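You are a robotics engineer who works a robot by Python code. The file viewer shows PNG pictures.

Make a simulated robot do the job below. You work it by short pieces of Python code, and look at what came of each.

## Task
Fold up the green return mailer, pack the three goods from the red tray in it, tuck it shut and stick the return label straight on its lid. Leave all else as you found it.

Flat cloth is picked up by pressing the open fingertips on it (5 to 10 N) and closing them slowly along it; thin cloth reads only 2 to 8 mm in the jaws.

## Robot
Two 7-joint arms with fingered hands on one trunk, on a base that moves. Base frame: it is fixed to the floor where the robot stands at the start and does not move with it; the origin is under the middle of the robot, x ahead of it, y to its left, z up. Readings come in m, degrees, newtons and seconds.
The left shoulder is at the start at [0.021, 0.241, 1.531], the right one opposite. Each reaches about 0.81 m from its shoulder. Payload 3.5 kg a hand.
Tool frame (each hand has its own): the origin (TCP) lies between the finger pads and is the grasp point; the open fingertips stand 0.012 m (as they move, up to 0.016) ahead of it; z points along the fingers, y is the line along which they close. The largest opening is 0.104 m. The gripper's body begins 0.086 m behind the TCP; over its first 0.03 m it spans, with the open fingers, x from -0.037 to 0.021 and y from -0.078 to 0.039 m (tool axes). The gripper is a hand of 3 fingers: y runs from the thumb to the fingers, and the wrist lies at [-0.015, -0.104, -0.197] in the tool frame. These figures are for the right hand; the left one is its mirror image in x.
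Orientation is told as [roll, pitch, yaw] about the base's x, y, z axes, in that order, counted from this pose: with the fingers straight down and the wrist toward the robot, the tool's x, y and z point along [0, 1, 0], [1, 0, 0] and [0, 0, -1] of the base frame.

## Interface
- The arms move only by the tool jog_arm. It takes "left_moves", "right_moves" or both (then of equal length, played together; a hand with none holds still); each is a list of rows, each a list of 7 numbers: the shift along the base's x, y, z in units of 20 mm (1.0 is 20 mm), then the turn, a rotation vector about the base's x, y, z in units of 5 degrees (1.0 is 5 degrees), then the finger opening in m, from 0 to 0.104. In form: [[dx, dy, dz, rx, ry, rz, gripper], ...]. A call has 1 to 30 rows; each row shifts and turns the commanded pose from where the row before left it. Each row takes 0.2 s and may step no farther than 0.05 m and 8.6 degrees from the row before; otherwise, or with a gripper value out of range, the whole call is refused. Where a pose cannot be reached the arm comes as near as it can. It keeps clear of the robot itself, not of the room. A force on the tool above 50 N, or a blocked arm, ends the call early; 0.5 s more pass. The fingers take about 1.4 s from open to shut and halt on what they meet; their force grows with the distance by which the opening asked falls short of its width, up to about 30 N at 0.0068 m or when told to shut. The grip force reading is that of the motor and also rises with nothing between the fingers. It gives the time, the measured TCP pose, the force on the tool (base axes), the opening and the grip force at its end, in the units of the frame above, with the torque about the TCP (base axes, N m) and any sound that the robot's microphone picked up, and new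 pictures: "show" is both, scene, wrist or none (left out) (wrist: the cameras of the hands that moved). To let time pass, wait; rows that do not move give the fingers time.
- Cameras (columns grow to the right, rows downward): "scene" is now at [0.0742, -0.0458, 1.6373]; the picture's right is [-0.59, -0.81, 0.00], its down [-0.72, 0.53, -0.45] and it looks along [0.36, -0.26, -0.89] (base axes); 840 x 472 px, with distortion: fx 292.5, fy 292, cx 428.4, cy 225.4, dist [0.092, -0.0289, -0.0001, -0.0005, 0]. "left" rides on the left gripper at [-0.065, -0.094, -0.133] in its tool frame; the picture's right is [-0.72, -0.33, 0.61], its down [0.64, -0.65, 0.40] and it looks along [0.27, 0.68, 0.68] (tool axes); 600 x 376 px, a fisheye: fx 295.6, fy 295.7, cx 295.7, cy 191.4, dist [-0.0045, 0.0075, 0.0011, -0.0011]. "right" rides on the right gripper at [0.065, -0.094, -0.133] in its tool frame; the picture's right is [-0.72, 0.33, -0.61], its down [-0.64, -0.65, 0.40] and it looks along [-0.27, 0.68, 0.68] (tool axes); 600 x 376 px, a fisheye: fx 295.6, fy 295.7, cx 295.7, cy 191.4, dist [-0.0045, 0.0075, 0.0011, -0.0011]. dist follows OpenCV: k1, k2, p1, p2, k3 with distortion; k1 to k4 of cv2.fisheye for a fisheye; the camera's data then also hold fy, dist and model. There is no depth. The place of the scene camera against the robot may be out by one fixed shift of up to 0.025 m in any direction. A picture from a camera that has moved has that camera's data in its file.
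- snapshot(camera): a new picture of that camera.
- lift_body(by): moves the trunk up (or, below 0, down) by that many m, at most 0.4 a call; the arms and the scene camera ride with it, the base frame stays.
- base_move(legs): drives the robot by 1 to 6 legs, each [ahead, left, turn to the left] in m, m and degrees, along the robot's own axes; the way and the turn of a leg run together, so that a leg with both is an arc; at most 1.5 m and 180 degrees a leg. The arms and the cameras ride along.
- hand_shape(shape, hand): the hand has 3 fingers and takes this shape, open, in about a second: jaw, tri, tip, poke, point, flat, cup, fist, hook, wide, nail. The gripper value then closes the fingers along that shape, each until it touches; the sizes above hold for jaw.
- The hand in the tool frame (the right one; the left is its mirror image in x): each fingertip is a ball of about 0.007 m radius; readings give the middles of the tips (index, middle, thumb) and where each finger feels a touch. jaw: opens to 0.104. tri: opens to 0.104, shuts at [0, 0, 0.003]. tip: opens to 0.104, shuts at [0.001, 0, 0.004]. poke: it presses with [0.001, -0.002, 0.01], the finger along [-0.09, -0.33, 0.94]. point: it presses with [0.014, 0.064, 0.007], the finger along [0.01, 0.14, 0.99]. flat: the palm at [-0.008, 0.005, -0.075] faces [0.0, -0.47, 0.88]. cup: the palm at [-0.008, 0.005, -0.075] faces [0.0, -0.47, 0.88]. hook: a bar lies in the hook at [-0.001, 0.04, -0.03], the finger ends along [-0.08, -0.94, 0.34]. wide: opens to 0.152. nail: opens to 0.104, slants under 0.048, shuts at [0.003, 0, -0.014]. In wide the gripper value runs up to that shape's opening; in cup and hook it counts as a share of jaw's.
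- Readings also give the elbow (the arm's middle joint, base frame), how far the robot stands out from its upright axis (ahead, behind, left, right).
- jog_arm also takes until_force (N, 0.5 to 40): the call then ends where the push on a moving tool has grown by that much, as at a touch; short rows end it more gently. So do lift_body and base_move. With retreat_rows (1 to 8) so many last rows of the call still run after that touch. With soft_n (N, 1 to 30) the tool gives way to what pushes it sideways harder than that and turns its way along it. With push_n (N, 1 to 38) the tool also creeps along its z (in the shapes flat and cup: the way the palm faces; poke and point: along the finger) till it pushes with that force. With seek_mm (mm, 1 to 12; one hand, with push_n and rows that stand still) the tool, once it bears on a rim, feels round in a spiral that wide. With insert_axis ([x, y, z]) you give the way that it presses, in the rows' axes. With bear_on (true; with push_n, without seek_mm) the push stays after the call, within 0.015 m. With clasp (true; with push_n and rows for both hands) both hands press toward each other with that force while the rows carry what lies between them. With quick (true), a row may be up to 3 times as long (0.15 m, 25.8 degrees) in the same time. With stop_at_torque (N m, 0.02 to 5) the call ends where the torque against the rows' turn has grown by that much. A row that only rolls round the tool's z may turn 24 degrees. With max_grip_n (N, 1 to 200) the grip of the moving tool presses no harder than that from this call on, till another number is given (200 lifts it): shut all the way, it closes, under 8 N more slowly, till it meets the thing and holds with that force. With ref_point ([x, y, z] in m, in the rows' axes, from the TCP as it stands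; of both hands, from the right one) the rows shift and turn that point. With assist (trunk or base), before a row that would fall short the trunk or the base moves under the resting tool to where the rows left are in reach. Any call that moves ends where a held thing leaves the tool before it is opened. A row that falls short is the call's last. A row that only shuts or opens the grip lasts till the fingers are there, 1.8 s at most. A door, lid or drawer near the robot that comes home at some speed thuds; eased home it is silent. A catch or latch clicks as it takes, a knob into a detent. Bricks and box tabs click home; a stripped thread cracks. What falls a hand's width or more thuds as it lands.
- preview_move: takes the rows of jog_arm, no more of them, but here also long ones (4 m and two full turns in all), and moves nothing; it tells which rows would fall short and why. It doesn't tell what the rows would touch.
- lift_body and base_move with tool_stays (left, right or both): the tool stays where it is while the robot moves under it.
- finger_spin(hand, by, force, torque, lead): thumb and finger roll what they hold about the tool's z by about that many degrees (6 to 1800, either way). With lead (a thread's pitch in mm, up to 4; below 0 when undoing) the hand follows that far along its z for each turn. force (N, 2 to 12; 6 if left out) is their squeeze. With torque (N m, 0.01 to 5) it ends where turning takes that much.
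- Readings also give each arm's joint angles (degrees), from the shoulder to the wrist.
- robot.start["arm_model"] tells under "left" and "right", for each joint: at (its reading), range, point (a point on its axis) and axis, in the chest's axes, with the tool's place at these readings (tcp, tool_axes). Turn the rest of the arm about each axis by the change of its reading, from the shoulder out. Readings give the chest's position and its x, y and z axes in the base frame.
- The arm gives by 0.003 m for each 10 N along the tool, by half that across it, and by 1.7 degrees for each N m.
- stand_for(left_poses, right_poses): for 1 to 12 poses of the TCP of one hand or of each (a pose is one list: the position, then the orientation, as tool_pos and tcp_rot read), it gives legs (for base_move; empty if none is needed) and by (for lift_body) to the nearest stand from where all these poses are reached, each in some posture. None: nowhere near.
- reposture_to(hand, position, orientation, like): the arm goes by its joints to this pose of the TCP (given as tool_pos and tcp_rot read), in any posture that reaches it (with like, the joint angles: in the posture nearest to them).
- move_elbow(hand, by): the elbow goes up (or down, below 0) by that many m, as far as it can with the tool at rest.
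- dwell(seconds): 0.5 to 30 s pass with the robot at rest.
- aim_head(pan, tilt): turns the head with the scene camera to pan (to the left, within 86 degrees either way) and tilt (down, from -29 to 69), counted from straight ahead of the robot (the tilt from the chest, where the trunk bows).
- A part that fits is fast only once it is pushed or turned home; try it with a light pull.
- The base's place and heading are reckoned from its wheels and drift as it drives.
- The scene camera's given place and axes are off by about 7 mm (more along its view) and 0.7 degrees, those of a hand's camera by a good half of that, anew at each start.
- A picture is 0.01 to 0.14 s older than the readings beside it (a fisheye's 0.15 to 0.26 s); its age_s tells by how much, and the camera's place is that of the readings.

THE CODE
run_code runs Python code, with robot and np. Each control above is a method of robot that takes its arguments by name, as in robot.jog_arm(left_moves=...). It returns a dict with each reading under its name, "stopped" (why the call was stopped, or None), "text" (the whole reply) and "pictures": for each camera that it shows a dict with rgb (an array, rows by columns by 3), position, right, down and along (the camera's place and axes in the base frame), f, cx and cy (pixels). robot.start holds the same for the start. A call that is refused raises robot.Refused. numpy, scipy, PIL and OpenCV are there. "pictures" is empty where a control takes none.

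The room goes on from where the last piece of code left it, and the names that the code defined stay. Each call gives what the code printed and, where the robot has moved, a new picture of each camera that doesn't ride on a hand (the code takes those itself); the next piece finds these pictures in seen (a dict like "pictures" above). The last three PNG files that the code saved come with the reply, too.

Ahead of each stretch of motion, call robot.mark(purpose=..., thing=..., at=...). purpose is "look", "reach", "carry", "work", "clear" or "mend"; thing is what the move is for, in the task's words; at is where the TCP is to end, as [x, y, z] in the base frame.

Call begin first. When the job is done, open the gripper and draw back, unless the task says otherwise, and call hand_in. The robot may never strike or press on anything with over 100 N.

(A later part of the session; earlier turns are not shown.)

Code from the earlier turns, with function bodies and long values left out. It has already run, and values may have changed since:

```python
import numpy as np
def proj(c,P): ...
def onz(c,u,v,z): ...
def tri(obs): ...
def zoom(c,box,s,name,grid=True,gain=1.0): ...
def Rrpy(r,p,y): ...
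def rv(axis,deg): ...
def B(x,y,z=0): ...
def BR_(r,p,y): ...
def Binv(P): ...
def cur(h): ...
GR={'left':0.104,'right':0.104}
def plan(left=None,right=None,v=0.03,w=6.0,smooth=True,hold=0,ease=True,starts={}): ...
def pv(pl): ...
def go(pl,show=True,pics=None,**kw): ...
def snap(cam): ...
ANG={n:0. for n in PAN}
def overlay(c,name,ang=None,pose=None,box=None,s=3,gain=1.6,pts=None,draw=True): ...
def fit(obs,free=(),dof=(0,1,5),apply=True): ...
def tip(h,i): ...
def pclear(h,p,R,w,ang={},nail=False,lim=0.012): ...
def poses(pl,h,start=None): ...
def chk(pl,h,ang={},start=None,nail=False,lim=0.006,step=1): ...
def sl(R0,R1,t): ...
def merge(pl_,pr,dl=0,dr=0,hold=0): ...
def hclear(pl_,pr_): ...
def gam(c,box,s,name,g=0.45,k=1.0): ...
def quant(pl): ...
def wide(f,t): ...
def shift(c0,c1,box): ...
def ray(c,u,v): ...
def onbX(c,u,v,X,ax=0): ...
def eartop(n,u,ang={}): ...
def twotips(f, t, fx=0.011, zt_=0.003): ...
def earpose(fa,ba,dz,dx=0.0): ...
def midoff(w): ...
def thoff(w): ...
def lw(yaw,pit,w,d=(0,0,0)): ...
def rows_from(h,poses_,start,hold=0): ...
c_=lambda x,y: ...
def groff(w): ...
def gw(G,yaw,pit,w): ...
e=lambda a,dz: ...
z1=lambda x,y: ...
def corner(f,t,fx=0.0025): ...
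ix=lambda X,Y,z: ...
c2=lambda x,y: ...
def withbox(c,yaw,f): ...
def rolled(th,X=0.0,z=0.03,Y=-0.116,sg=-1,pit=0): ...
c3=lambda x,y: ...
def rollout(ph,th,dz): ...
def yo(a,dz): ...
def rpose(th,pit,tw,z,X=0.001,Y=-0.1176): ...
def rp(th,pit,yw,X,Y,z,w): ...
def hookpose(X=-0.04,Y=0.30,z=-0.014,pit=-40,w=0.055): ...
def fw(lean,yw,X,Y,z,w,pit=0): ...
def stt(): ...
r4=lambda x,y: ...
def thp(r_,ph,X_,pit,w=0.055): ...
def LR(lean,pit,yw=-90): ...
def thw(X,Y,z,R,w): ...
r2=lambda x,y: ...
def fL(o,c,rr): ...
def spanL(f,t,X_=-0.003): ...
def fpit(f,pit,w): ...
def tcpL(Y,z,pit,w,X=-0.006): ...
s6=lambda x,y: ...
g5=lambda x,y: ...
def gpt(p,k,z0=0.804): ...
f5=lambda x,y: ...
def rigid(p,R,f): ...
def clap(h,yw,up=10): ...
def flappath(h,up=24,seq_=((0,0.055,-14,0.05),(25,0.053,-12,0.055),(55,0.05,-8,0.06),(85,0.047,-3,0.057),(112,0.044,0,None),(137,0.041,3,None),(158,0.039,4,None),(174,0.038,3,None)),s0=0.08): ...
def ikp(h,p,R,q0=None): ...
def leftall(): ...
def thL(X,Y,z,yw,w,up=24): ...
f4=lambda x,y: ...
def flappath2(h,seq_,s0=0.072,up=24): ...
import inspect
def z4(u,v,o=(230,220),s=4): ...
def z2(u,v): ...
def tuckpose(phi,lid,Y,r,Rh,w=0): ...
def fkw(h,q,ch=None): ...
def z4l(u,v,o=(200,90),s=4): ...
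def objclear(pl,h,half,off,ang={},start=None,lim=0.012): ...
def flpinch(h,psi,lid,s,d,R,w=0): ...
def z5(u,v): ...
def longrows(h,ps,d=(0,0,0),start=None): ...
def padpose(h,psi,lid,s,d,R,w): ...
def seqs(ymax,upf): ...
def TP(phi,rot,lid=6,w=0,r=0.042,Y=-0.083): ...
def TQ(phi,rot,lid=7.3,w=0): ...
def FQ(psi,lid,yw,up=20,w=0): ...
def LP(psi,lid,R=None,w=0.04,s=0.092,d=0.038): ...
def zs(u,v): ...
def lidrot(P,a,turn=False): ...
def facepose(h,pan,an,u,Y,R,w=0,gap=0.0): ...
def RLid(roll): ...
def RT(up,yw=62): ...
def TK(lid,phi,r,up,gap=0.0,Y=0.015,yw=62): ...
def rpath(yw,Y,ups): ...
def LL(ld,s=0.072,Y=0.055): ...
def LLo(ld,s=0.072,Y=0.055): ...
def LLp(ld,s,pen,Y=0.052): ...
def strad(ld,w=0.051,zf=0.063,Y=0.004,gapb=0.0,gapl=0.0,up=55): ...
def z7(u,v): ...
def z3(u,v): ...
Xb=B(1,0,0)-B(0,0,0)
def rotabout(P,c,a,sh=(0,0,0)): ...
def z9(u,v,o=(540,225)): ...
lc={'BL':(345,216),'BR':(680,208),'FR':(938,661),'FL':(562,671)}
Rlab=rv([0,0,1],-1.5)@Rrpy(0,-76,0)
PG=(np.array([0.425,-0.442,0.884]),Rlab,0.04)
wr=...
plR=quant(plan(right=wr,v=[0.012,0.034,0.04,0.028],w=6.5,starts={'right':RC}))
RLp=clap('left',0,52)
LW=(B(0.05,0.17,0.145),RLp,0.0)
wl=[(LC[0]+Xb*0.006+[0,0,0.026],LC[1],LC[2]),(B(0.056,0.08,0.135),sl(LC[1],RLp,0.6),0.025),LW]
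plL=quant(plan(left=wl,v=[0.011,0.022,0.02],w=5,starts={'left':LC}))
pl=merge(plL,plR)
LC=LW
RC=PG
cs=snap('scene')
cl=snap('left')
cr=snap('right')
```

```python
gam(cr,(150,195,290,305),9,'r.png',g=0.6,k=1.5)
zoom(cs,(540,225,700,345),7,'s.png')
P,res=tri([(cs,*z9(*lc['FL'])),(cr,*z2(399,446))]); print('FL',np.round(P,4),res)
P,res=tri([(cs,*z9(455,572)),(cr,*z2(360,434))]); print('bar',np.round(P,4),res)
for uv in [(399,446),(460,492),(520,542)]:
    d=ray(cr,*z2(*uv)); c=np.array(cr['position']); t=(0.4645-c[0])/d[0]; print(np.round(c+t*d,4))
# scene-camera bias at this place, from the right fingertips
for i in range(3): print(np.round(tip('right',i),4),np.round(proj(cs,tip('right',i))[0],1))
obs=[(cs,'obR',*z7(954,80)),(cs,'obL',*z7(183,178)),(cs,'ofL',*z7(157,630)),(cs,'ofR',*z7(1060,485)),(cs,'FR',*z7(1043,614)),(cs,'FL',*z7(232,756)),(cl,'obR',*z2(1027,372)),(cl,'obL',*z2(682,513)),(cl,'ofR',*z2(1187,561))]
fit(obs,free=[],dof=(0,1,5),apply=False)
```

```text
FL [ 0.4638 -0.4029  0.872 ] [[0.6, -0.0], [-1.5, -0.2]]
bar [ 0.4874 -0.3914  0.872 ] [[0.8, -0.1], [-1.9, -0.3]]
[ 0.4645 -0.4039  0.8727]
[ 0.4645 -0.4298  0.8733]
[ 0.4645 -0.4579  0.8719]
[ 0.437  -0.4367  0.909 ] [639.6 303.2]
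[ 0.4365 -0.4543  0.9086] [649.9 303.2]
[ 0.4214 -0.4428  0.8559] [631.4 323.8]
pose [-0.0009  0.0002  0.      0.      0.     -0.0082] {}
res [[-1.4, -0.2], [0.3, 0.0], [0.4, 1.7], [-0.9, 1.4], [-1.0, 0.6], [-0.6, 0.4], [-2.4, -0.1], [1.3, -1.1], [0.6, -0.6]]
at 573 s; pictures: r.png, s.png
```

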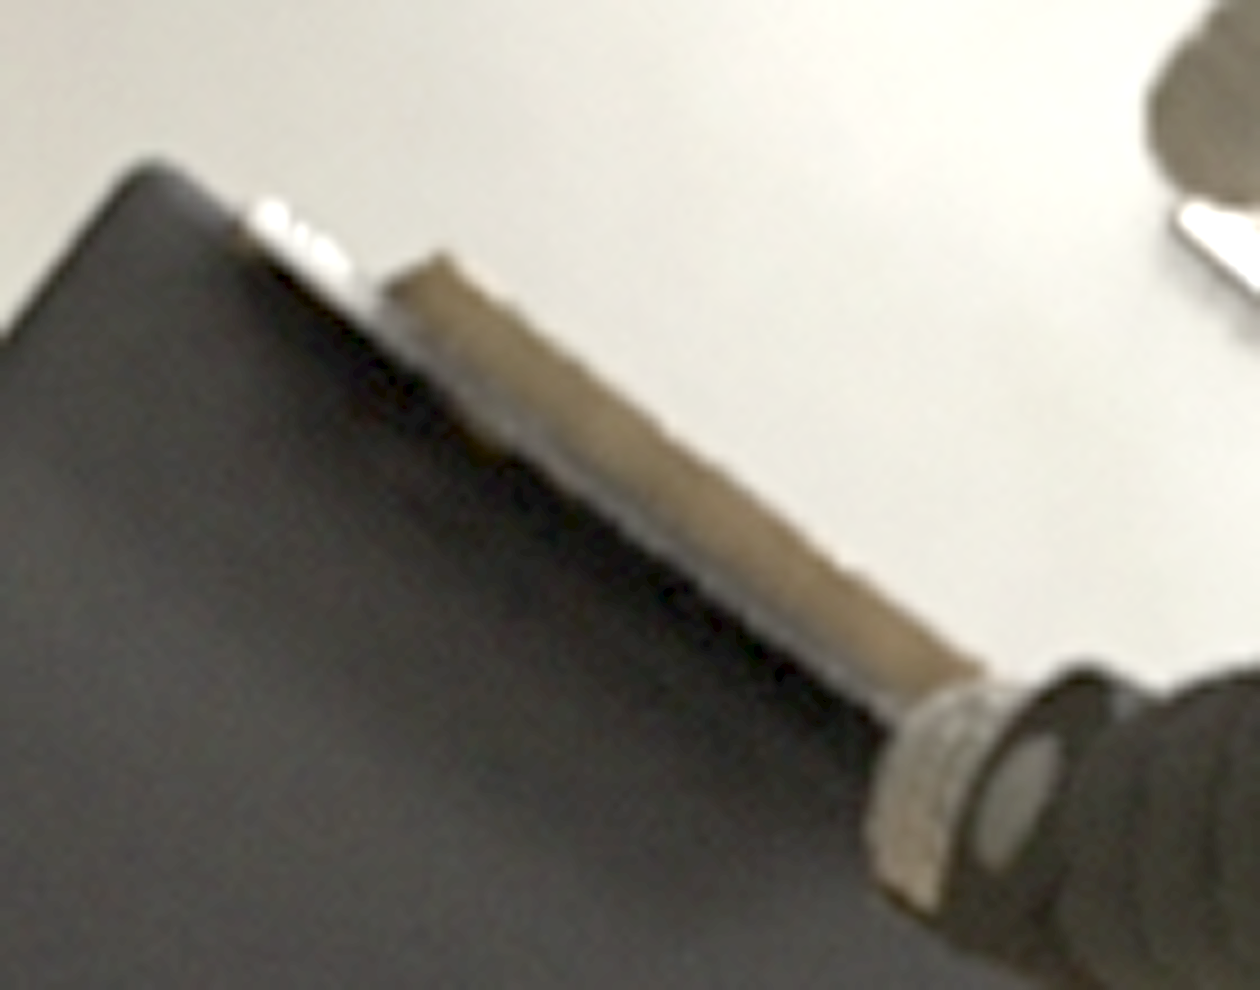

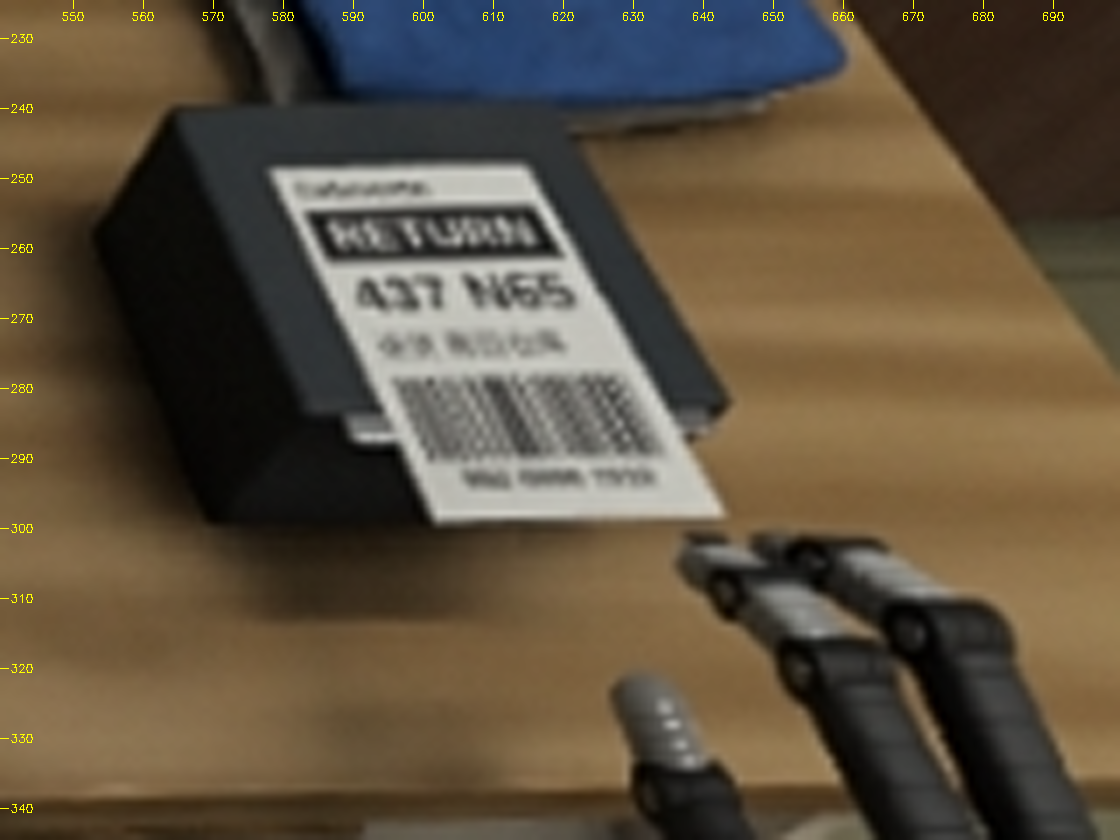

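```python
fit(obs,free=[],dof=(0,1,5),apply=True); Yb=B(0,1,0)-B(0,0,0); Xb=B(1,0,0)-B(0,0,0)
GP=(np.array([0.4715,-0.4405,0.8738]),Rlab,0.026)
Rpl=BR_(0,-70,0)
Rr=[GP,(GP[0],Rlab,0),(GP[0]+[-0.025,0,0.04],Rlab,0),(np.array([0.46,-0.35,0.945]),sl(Rlab,Rpl,0.2),0),(np.array([0.49,-0.15,0.955]),sl(Rlab,Rpl,0.7),0),(B(-0.044,0,0.135),Rpl,0),(B(-0.044,0,0.112),Rpl,0),(B(-0.044,0,0.104),Rpl,0.02),(B(-0.10,0,0.104),Rpl,0.02),(B(-0.11,-0.1,0.13),Rpl,0.02)]
r=robot.preview_move(right_moves=longrows('right',Rr)); print(r['text'])
for P in Rr[:1]+Rr[-5:]: print(np.round(Binv(P[0]),3),pclear('right',*P,{},lim=0.02))
```

```text
pose [-0.0009  0.0002  0.      0.      0.     -0.0082] {}
res [[-1.4, -0.2], [0.3, 0.0], [0.4, 1.7], [-0.9, 1.4], [-1.0, 0.6], [-0.6, 0.4], [-2.4, -0.1], [1.3, -1.1], [0.6, -0.6]]
{'c': array([0.578 , 0.0116, 0.8033]), 'yaw': np.float64(6.57480868071916)}
every row is in reach
right fingertips at the last pose, as now bent (base frame): [[0.491, -0.094, 0.957], [0.493, -0.111, 0.957], [0.472, -0.102, 0.906]]
[-0.158 -0.437  0.07 ] {'stand': 0.018, 'label': 0.004}
[-0.044  0.     0.135] {}
[-0.044  0.     0.112] {'front': (0.0162, 34), 'lid': (0.0145, 35), 'tuck': (0.0169, 35)}
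[-0.044  0.     0.104] {'front': (0.0051, 35), 'lid': (0.0006, 35), 'tuck': (0.0022, 35)}
[-0.1   -0.     0.104] {'front': (0.0175, 40)}
[-0.11 -0.1   0.13] {}
at 573 s; pictures: scene
```

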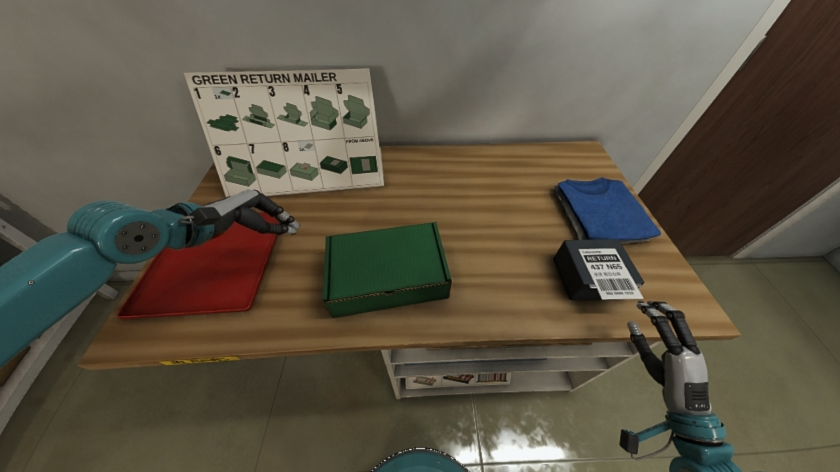

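```python
pl=quant(plan(right=[(GP[0]+[-0.02,0,0.002],Rlab,0.028),(GP[0],Rlab,0.024)],v=[0.01,0.007],starts={'right':RC})); r=pv(pl)
if 'every row' in r['text']:
    r=go(pl); RC=(GP[0],Rlab,0.024)
    print([np.round(tip('right',i),4) for i in range(3)])
    cs=snap('scene'); cr=snap('right')
    overlay(cs,'s.png',box=(540,225,700,345),s=7,gain=1.0,draw=False,pts=[tip('right',i) for i in range(3)])
    overlay(cr,'r.png',box=(150,120,400,340),s=5,gain=1.6,draw=False,pts=[tip('right',i) for i in range(3)]+[np.array([0.4638,-0.4029,0.872])])
```

```text
7 rows: every row is in reach
right fingertips at the last pose, as now bent (base frame): [[0.482, -0.436, 0.898], [0.481, -0.453, 0.898], [0.467, -0.442, 0.845]]
stopped: None | t 575.2
left pos [0.6086, 0.1858, 0.9482] box [0.0503 0.1696 0.1449] rot [-38.2, 0.1, 6.5] F [0.7, -0.7, 1.0] T [0.01, -0.01, 0.01] w 0.0 gf 12.1 q [29.7, 45.5, -37.2, 92.4, 58.3, -38.9, 43.1]
right pos [0.4695, -0.4422, 0.8741] box [-0.1598 -0.4384  0.0708] rot [0.1, -76.3, -1.7] F [0.5, 0.2, -0.1] T [0.03, -0.01, 0.0] w 0.0228 gf 0.0 q [9.9, 45.8, -69.9, 57.5, -102.4, -90.0, 169.8]
  > right joints allow a turn about the tool's z of: [0.0, -130.0]
[array([ 0.4784, -0.4362,  0.8911]), array([ 0.4776, -0.4533,  0.8915]), array([ 0.4681, -0.4419,  0.8559])]
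at 575 s; pictures: scene, s.png, r.png
```

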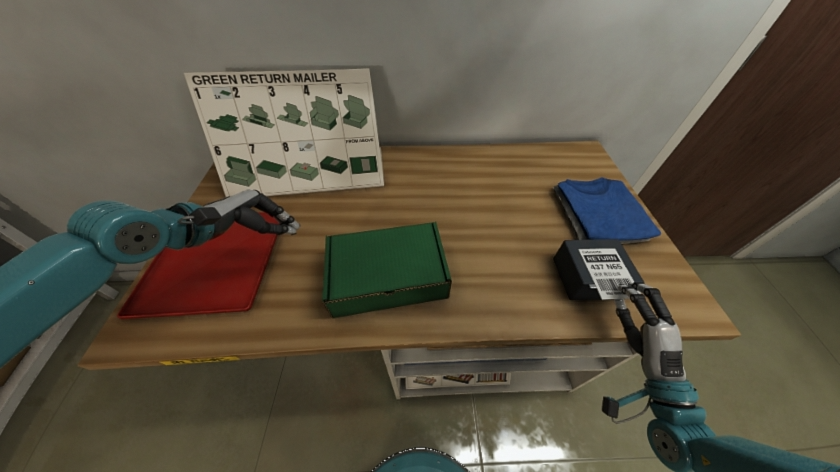

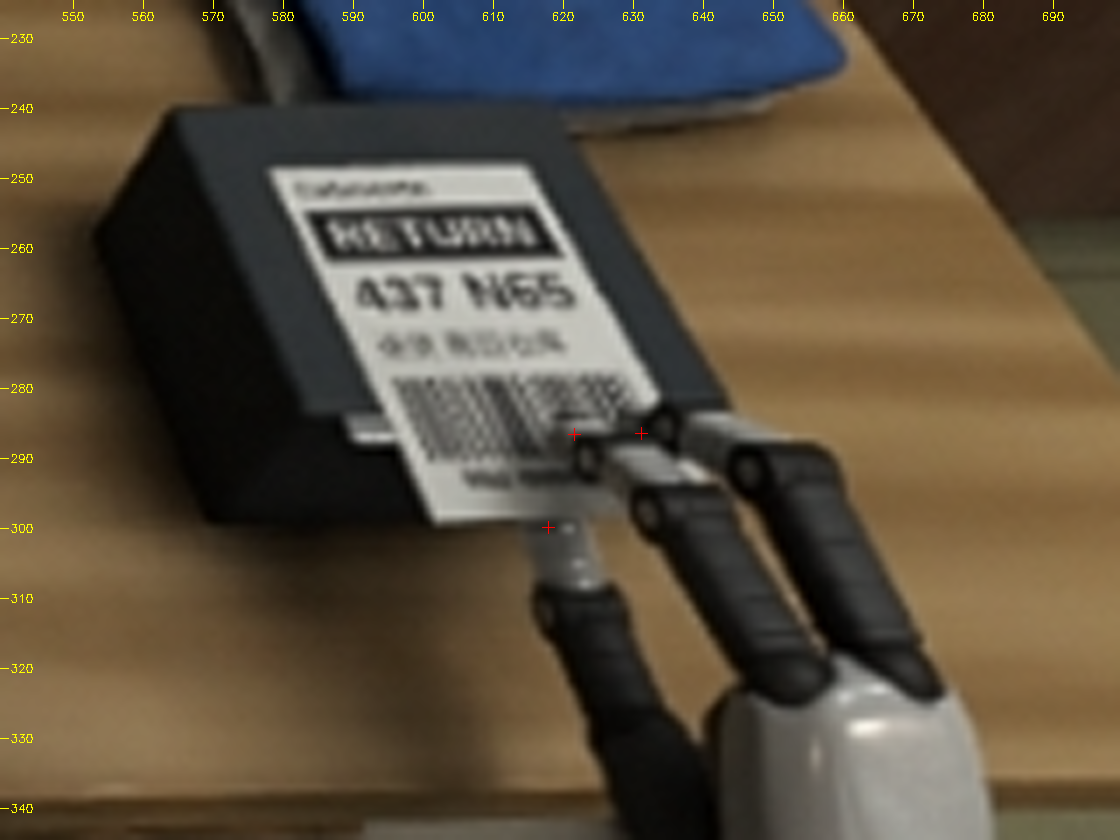

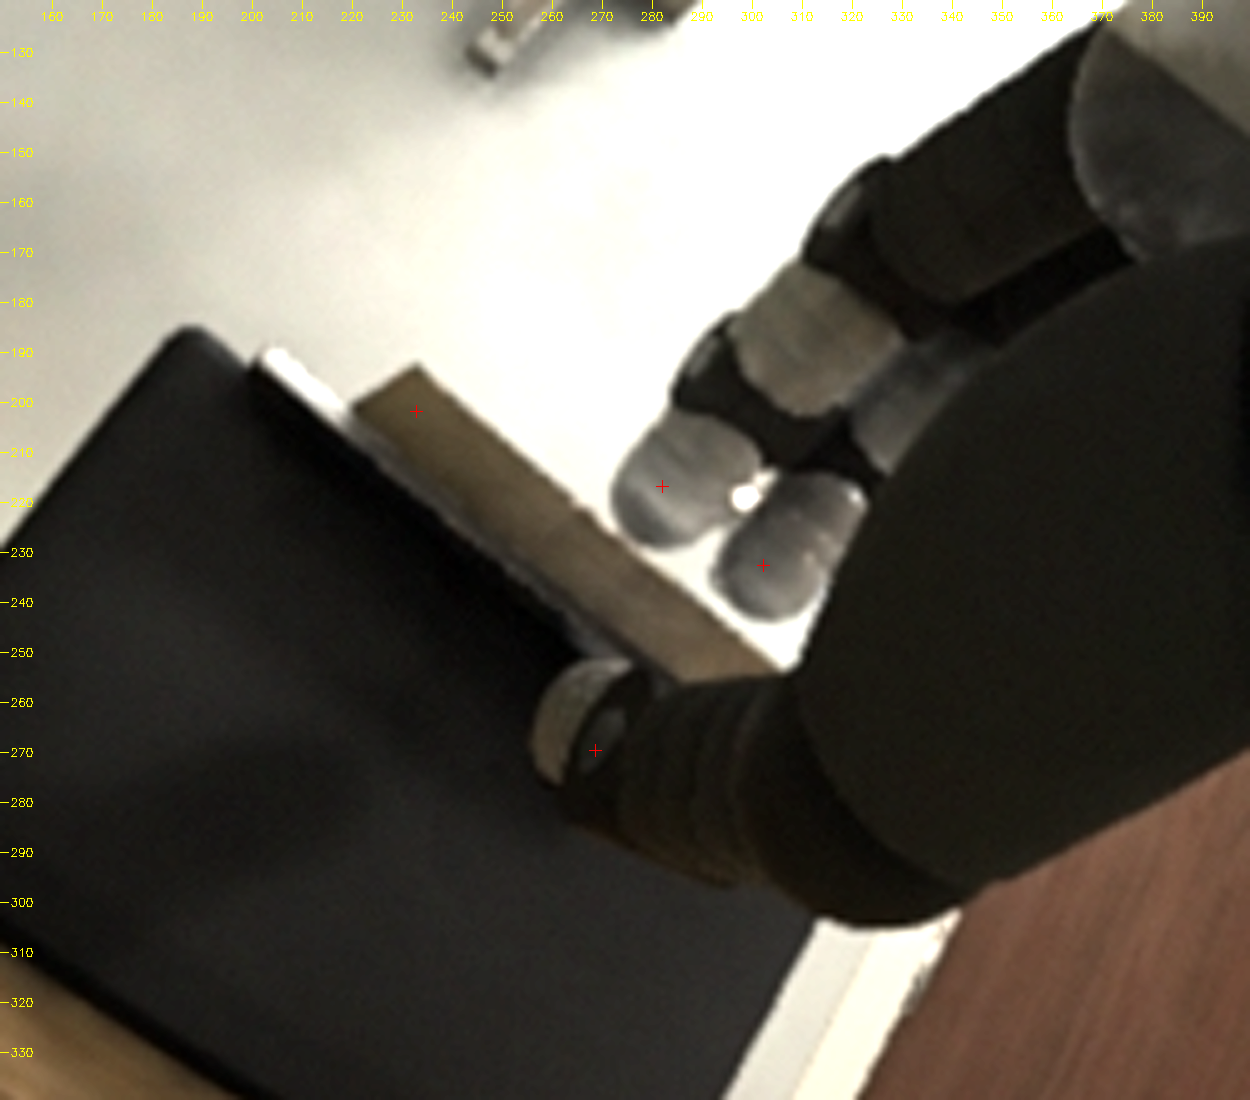

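```python
cr=snap('right')
def z5r(u,v): return z4(u,v,o=(150,120),s=5)
P,res=tri([(cs,*z9(*lc['FL'])),(cr,*z5r(415,364))]); print('FL',np.round(P,4),res)
P,res=tri([(cs,*z9(455,572)),(cr,*z5r(272,347))]); print('bar',np.round(P,4),res)
for uv in [(415,364),(600,520),(790,670)]:
    d=ray(cr,*z5r(*uv)); c=np.array(cr['position']); t=(0.461-c[0])/d[0]; print(np.round(c+t*d,4))
print(cr['position'],cr['age_s'])
overlay(cr,'r.png',box=(150,120,400,340),s=5,gain=1.6,draw=False,pts=[tip('right',i) for i in range(3)]+[np.array([0.4638,-0.4029,0.872])])
```

```text
FL [ 0.4622 -0.3996  0.8753] [[0.0, 0.0], [-0.1, -0.0]]
bar [ 0.4856 -0.3882  0.875 ] [[0.2, -0.0], [-0.5, -0.1]]
[ 0.461  -0.3994  0.8748]
[ 0.461  -0.4256  0.8748]
[ 0.461  -0.4548  0.8753]
[ 0.3216 -0.377   0.8147] 0.2
at 575 s; pictures: r.png
```

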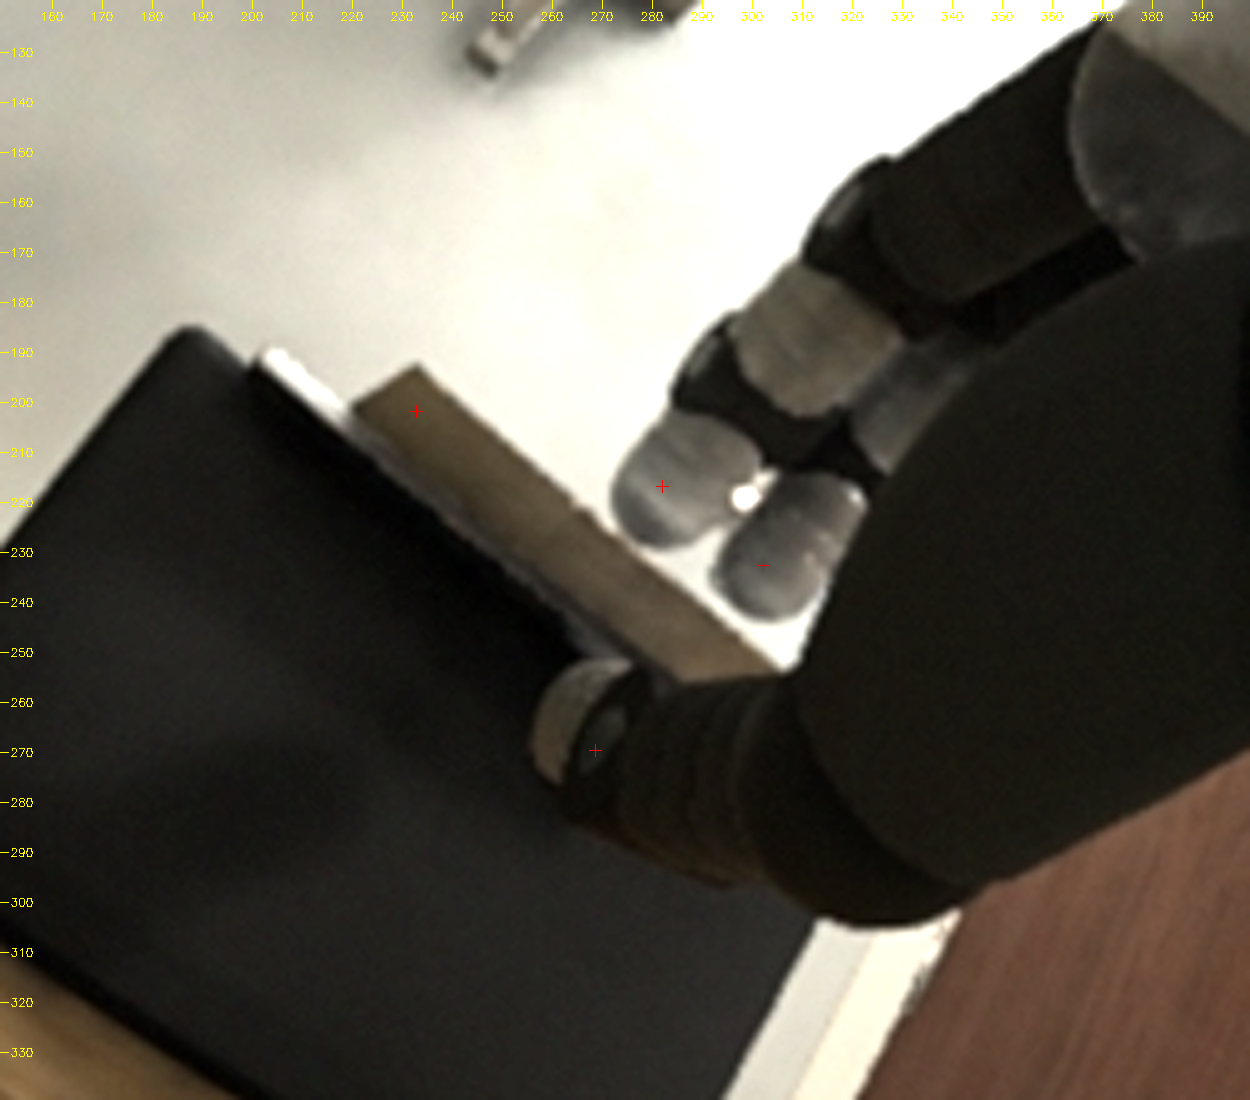

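```python
d=np.array([0.0005,0.002,0.0026])
pl={'right_moves':[list(d/0.02)+[0,0,0,0.014],[0,0,0,0,0,0,0.0]]}
r=go(pl,max_grip_n=14); RC=(RC[0]+d,RC[1],0.0)
cs=snap('scene'); cr=snap('right')
overlay(cs,'s.png',box=(540,225,700,345),s=7,gain=1.0,draw=False)
overlay(cr,'r.png',box=(150,120,400,340),s=4,gain=1.6,draw=False)
```

```text
stopped: None | t 576.7
left pos [0.6087, 0.186, 0.9481] box [0.0504 0.1698 0.1448] rot [-38.2, 0.1, 6.5] F [-0.4, 0.1, 0.5] T [-0.01, 0.03, 0.01] w 0.0 gf 11.5 q [29.7, 45.5, -37.2, 92.4, 58.3, -38.9, 43.1]
right pos [0.4716, -0.439, 0.8758] box [-0.1573 -0.4354  0.0725] rot [0.1, -76.3, -1.7] F [-0.1, -0.5, 1.2] T [0.01, -0.07, -0.01] w 0.0 gf 14.0 q [10.0, 46.2, -69.8, 58.4, -102.3, -89.7, 169.1]
  > right_touch: [[0.0064, 0.001, 0.0051], [-0.0101, 0.0015, 0.0045], [-0.0004, 0.0, 0.0019]]
  > right joints allow a turn about the tool's z of: [0.0, -130.0]
at 577 s; pictures: scene, s.png, r.png
```

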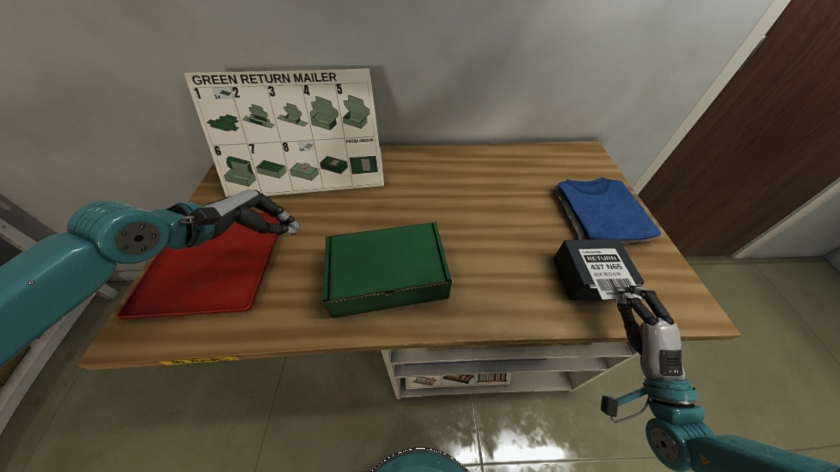

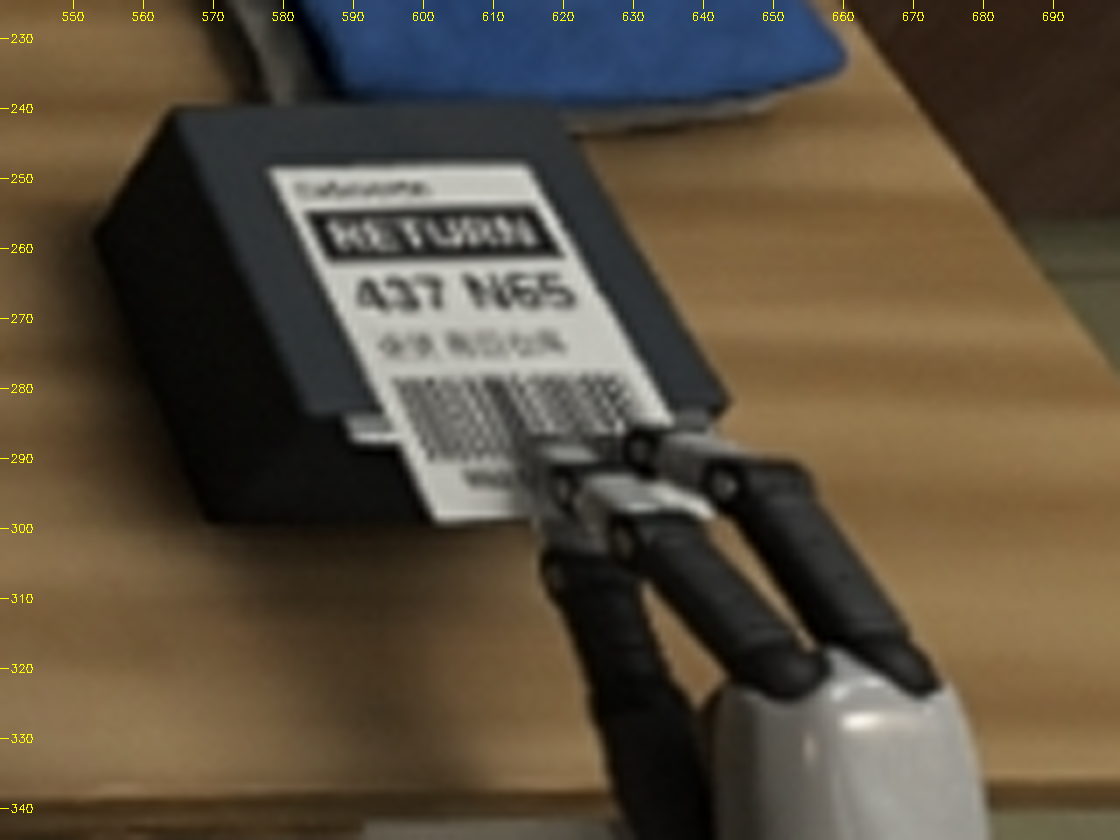

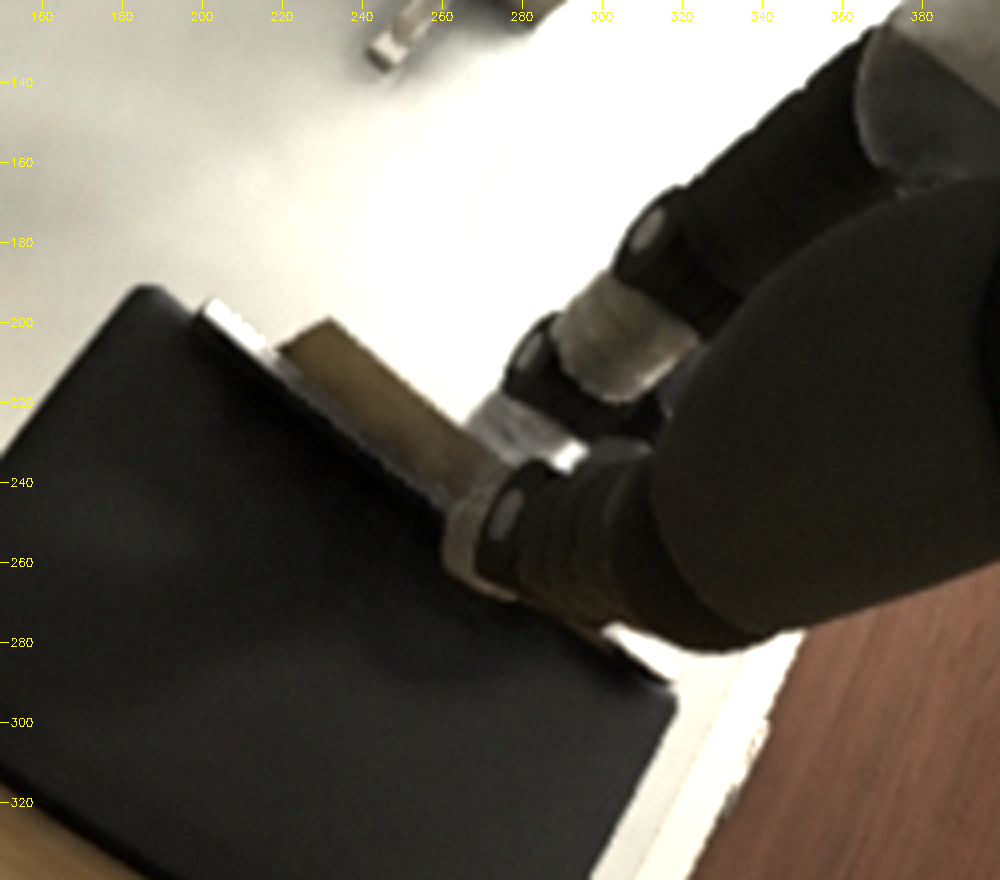

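```python
robot.mark(purpose='carry',thing='return label',at=B(-0.042,0,0.11).tolist())
W=(RC[0]+[-0.02,0,0.036],RC[1],0.0)
pl=plan(right=[(RC[0]+[-0.005,0,0.012],RC[1],0.0),W],v=0.005,starts={'right':RC}); r=pv(pl)
if 'every row' in r['text']:
    r=go(pl,until_force=9)
    if not r['stopped']: RC=W
    cs=snap('scene'); cr=snap('right')
    overlay(cs,'s.png',box=(540,225,700,345),s=7,gain=1.0,draw=False)
    overlay(cr,'r.png',box=(130,120,400,376),s=4,gain=1.6,draw=False)
```

```text
10 rows: every row is in reach
right fingertips at the last pose, as now bent (base frame): [[0.457, -0.434, 0.916], [0.456, -0.451, 0.917], [0.453, -0.44, 0.905]]
stopped: None | t 579.0
left pos [0.6088, 0.1858, 0.9481] box [0.0505 0.1695 0.1448] rot [-38.2, 0.1, 6.5] F [0.4, -0.4, 0.2] T [-0.01, -0.03, 0.01] w 0.0 gf 12.3 q [29.8, 45.4, -37.2, 92.3, 58.3, -38.9, 43.0]
right pos [0.4506, -0.4392, 0.9126] box [-0.1782 -0.4332  0.1093] rot [0.1, -76.3, -1.7] F [-0.6, -0.5, -0.3] T [0.0, 0.02, 0.0] w 0.0 gf 13.7 q [5.7, 55.2, -68.9, 74.7, -100.7, -90.2, 162.0]
  > right_touch: [[0.0063, 0.0003, 0.004], [-0.0095, -0.0001, 0.0028], [0.0014, -0.0001, 0.0031]]
  > right joints allow a turn about the tool's z of: [20.0, -130.0]
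at 579 s; pictures: scene, s.png, r.png
```

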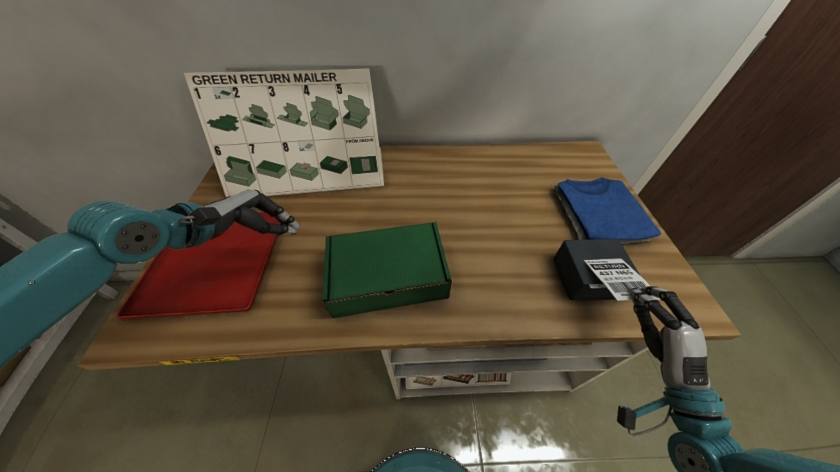

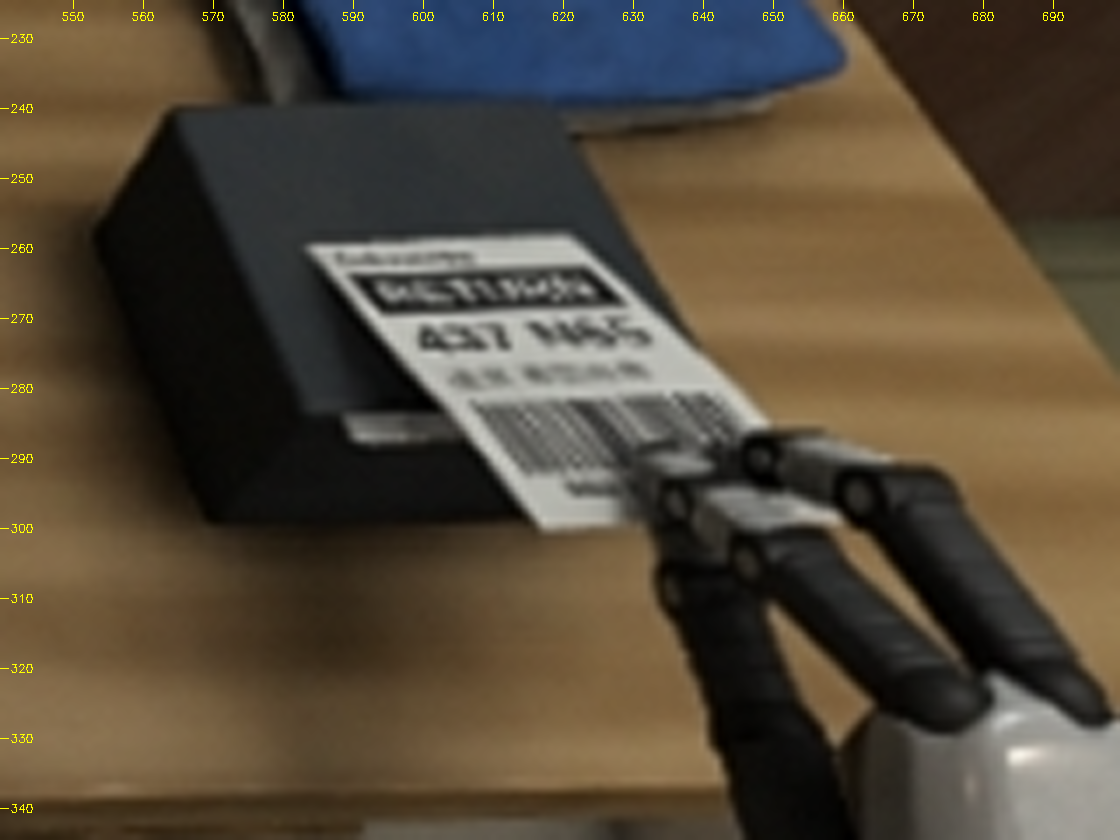

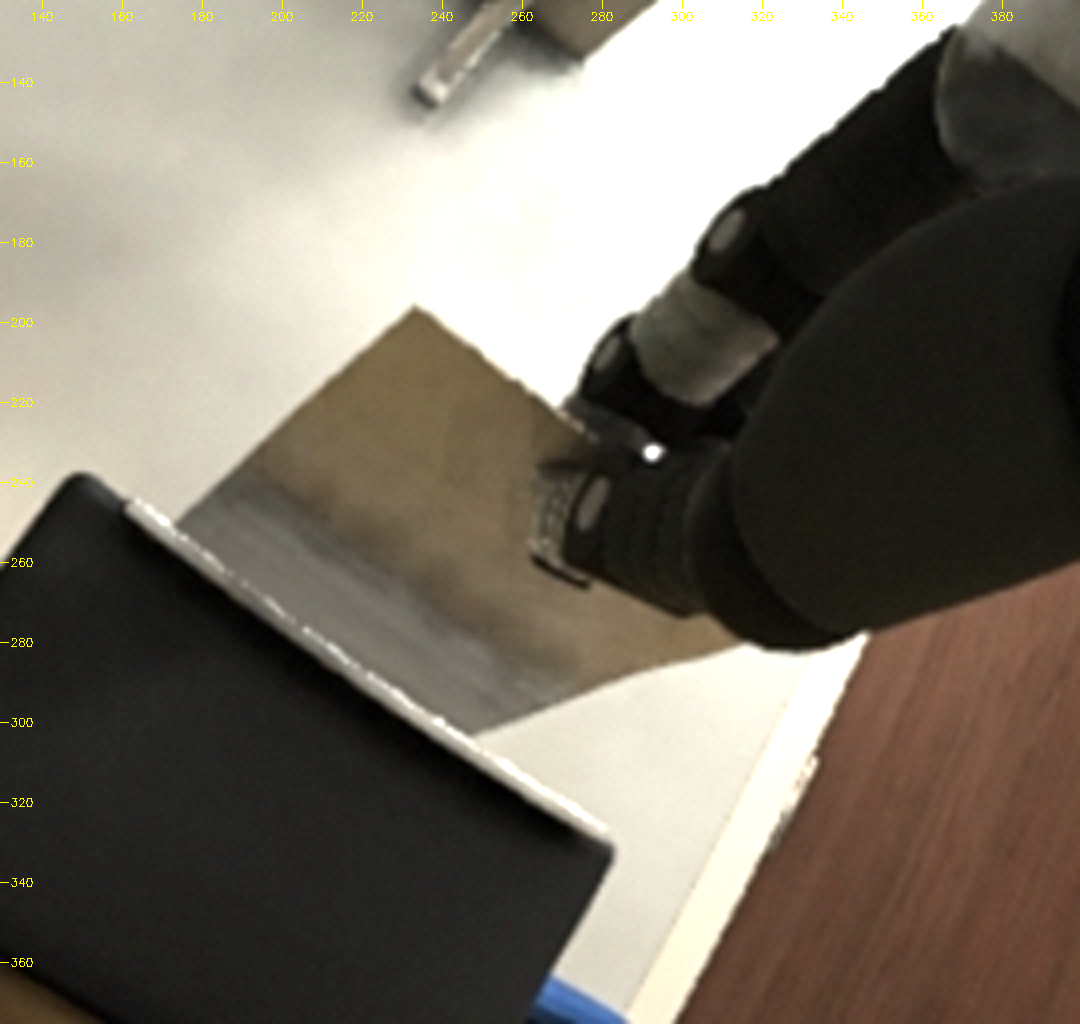

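```python
Rh=BR_(0,-76,0)
HV=(B(-0.044,0,0.162),Rh,0.0)
wr=[(RC[0]+[0,0.01,0.04],RC[1],0.0),(np.array([0.475,-0.30,0.975]),sl(RC[1],Rh,0.35),0.0),(np.array([0.52,-0.09,0.975]),sl(RC[1],Rh,0.9),0.0),HV]
pl=plan(right=wr,v=[0.014,0.028,0.032,0.022],starts={'right':RC}); r=pv(pl)
if 'every row' in r['text']:
    r=go(pl); RC=HV
    robot.dwell(seconds=0.5)
    cs=snap('scene'); cr=snap('right'); cl=snap('left')
    overlay(cs,'s.png',box=(300,210,470,330),s=7,gain=1.1,draw=False)
    overlay(cr,'r.png',s=2,gain=1.3,draw=False); overlay(cl,'l.png',s=2,gain=1.3,draw=False)
```

```text
20 rows: every row is in reach
right fingertips at the last pose, as now bent (base frame): [[0.538, 0.012, 0.969], [0.539, -0.005, 0.97], [0.535, 0.007, 0.959]]
stopped: None | t 583.5
left pos [0.6088, 0.1856, 0.9481] box [0.0505 0.1693 0.1448] rot [-38.2, 0.1, 6.5] F [-0.3, -0.3, 0.2] T [0.0, -0.01, 0.0] w 0.0 gf 12.3 q [29.8, 45.4, -37.2, 92.4, 58.3, -39.0, 43.1]
right pos [0.5338, 0.0038, 0.9643] box [-0.0448 -0.0027  0.161 ] rot [0.5, -75.9, 6.0] F [0.1, -0.1, -0.1] T [0.02, 0.0, -0.01] w 0.0 gf 14.0 q [21.4, 5.1, -74.5, 71.9, -102.3, -72.2, 118.2]
  > right_touch: [[0.0056, -0.0005, 0.0043], [-0.0109, 0.001, 0.0033], [0.0019, -0.0008, 0.0028]]
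  > right joints allow a turn about the tool's z of: [30.0, -270.0]
at 584 s; pictures: scene, s.png, r.png, l.png
```

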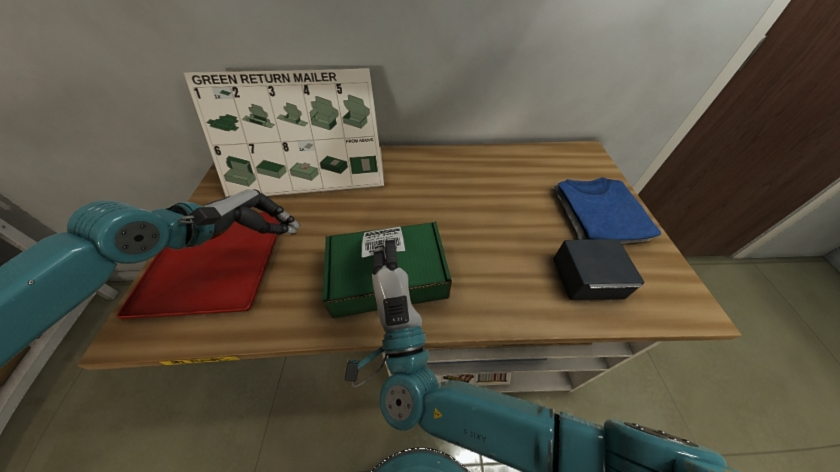

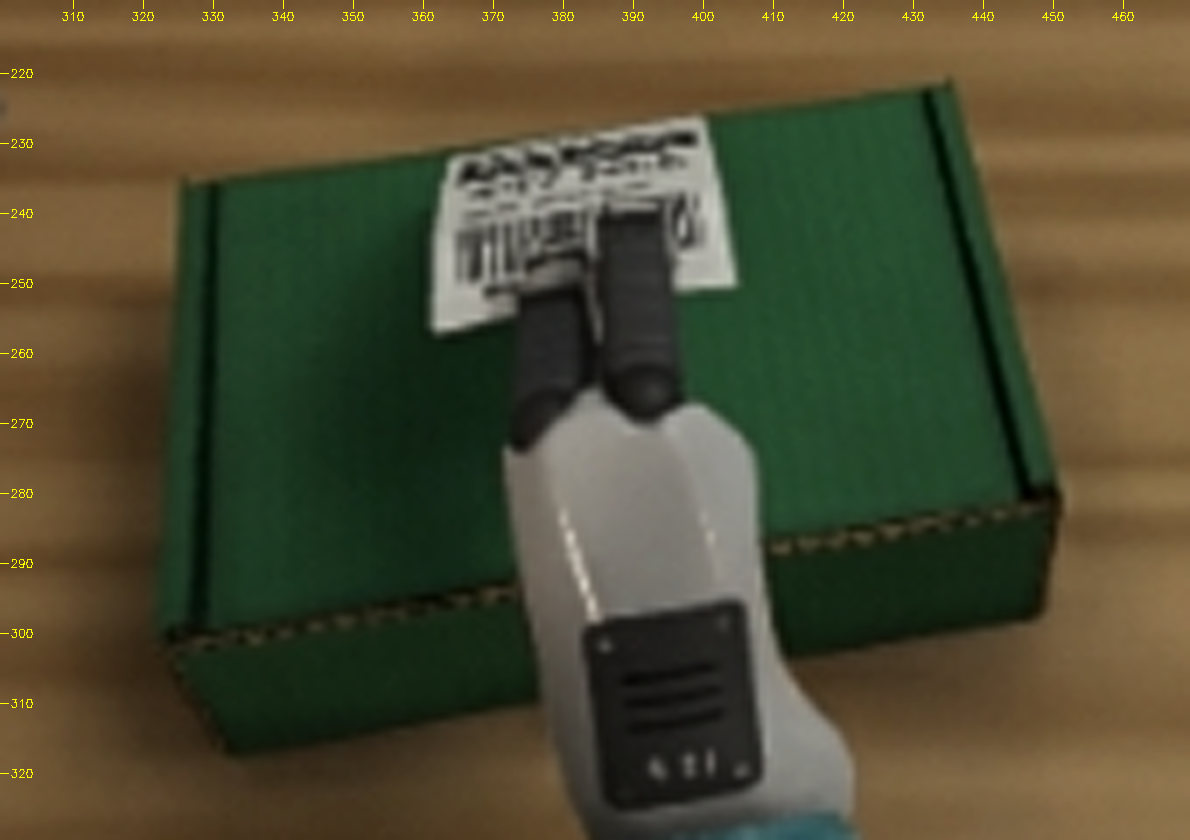

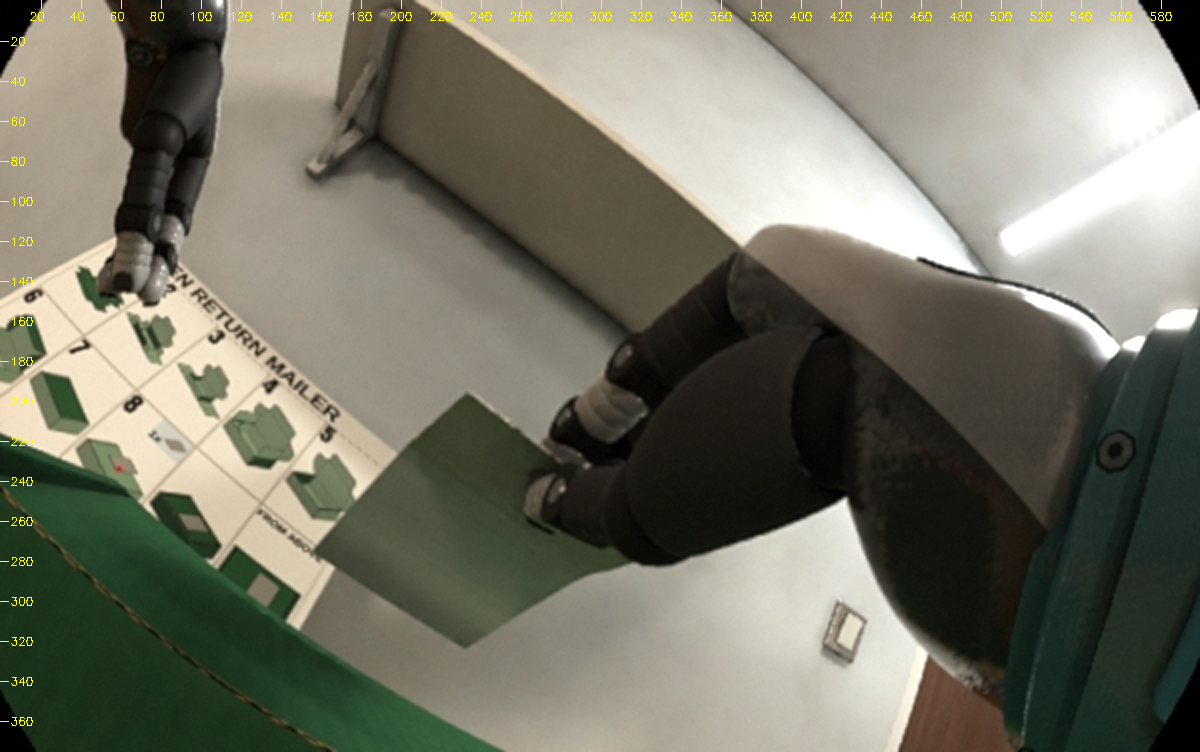

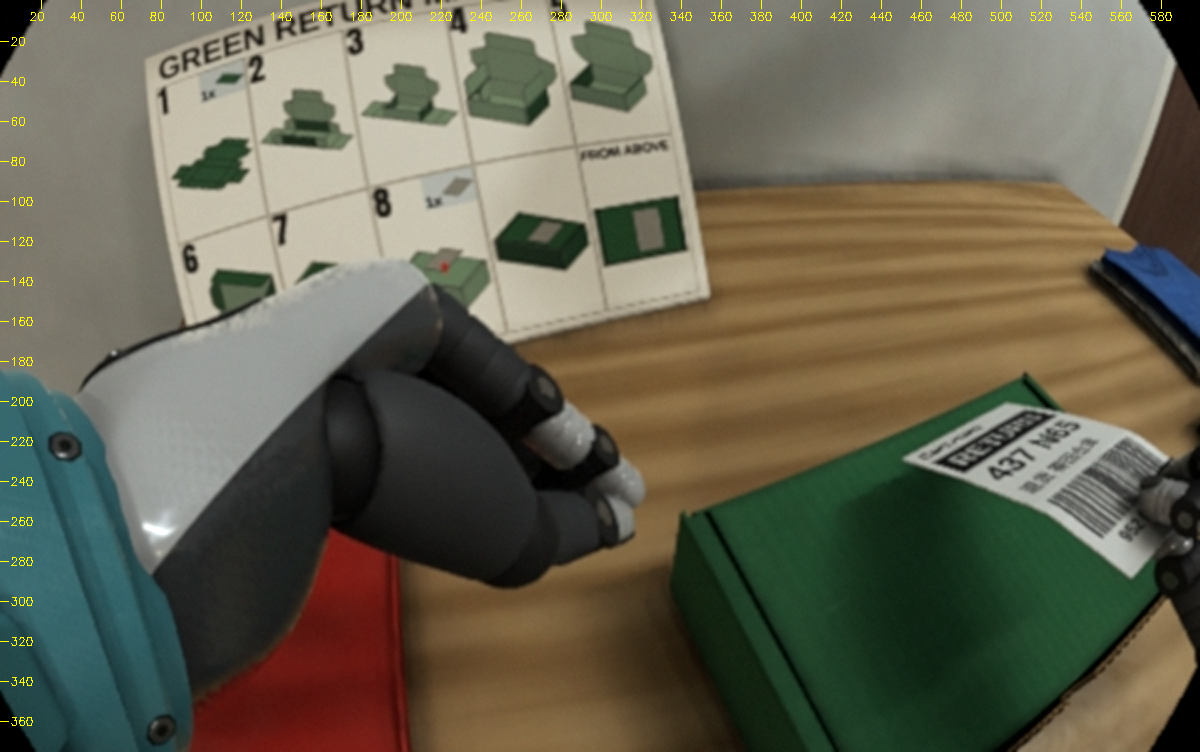

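```python
print(z2(469,392), z7(449,157))
pts={'farL':[(cs,*z7(449,157)),(cr,*z2(313,547)),(cl,*z2(902,459))],
     'farR':[(cs,*z7(705,116)),(cr,*z2(466,648)),(cl,*z2(1008,403))],
     'nearL':[(cs,*z7(433,334)),(cr,*z2(469,392)),(cl,*z2(1131,577))]}
for k,v in pts.items():
    P,res=tri(v); print(k,Binv(P).round(4),res)
```

```text
(234.25, 195.75) (363.7142857142857, 232.0)
farL [0.0463 0.0375 0.1095] [[-0.3, 0.1], [1.6, 0.4], [-0.9, 0.3]]
farR [ 0.0476 -0.04    0.1111] [[0.0, 0.2], [1.6, -0.5], [-1.3, 0.4]]
nearL [-0.0532  0.0372  0.1627] [[-0.2, -0.2], [0.6, 0.6], [-0.1, 0.7]]
at 584 s; pictures: none, as the robot has not moved
```

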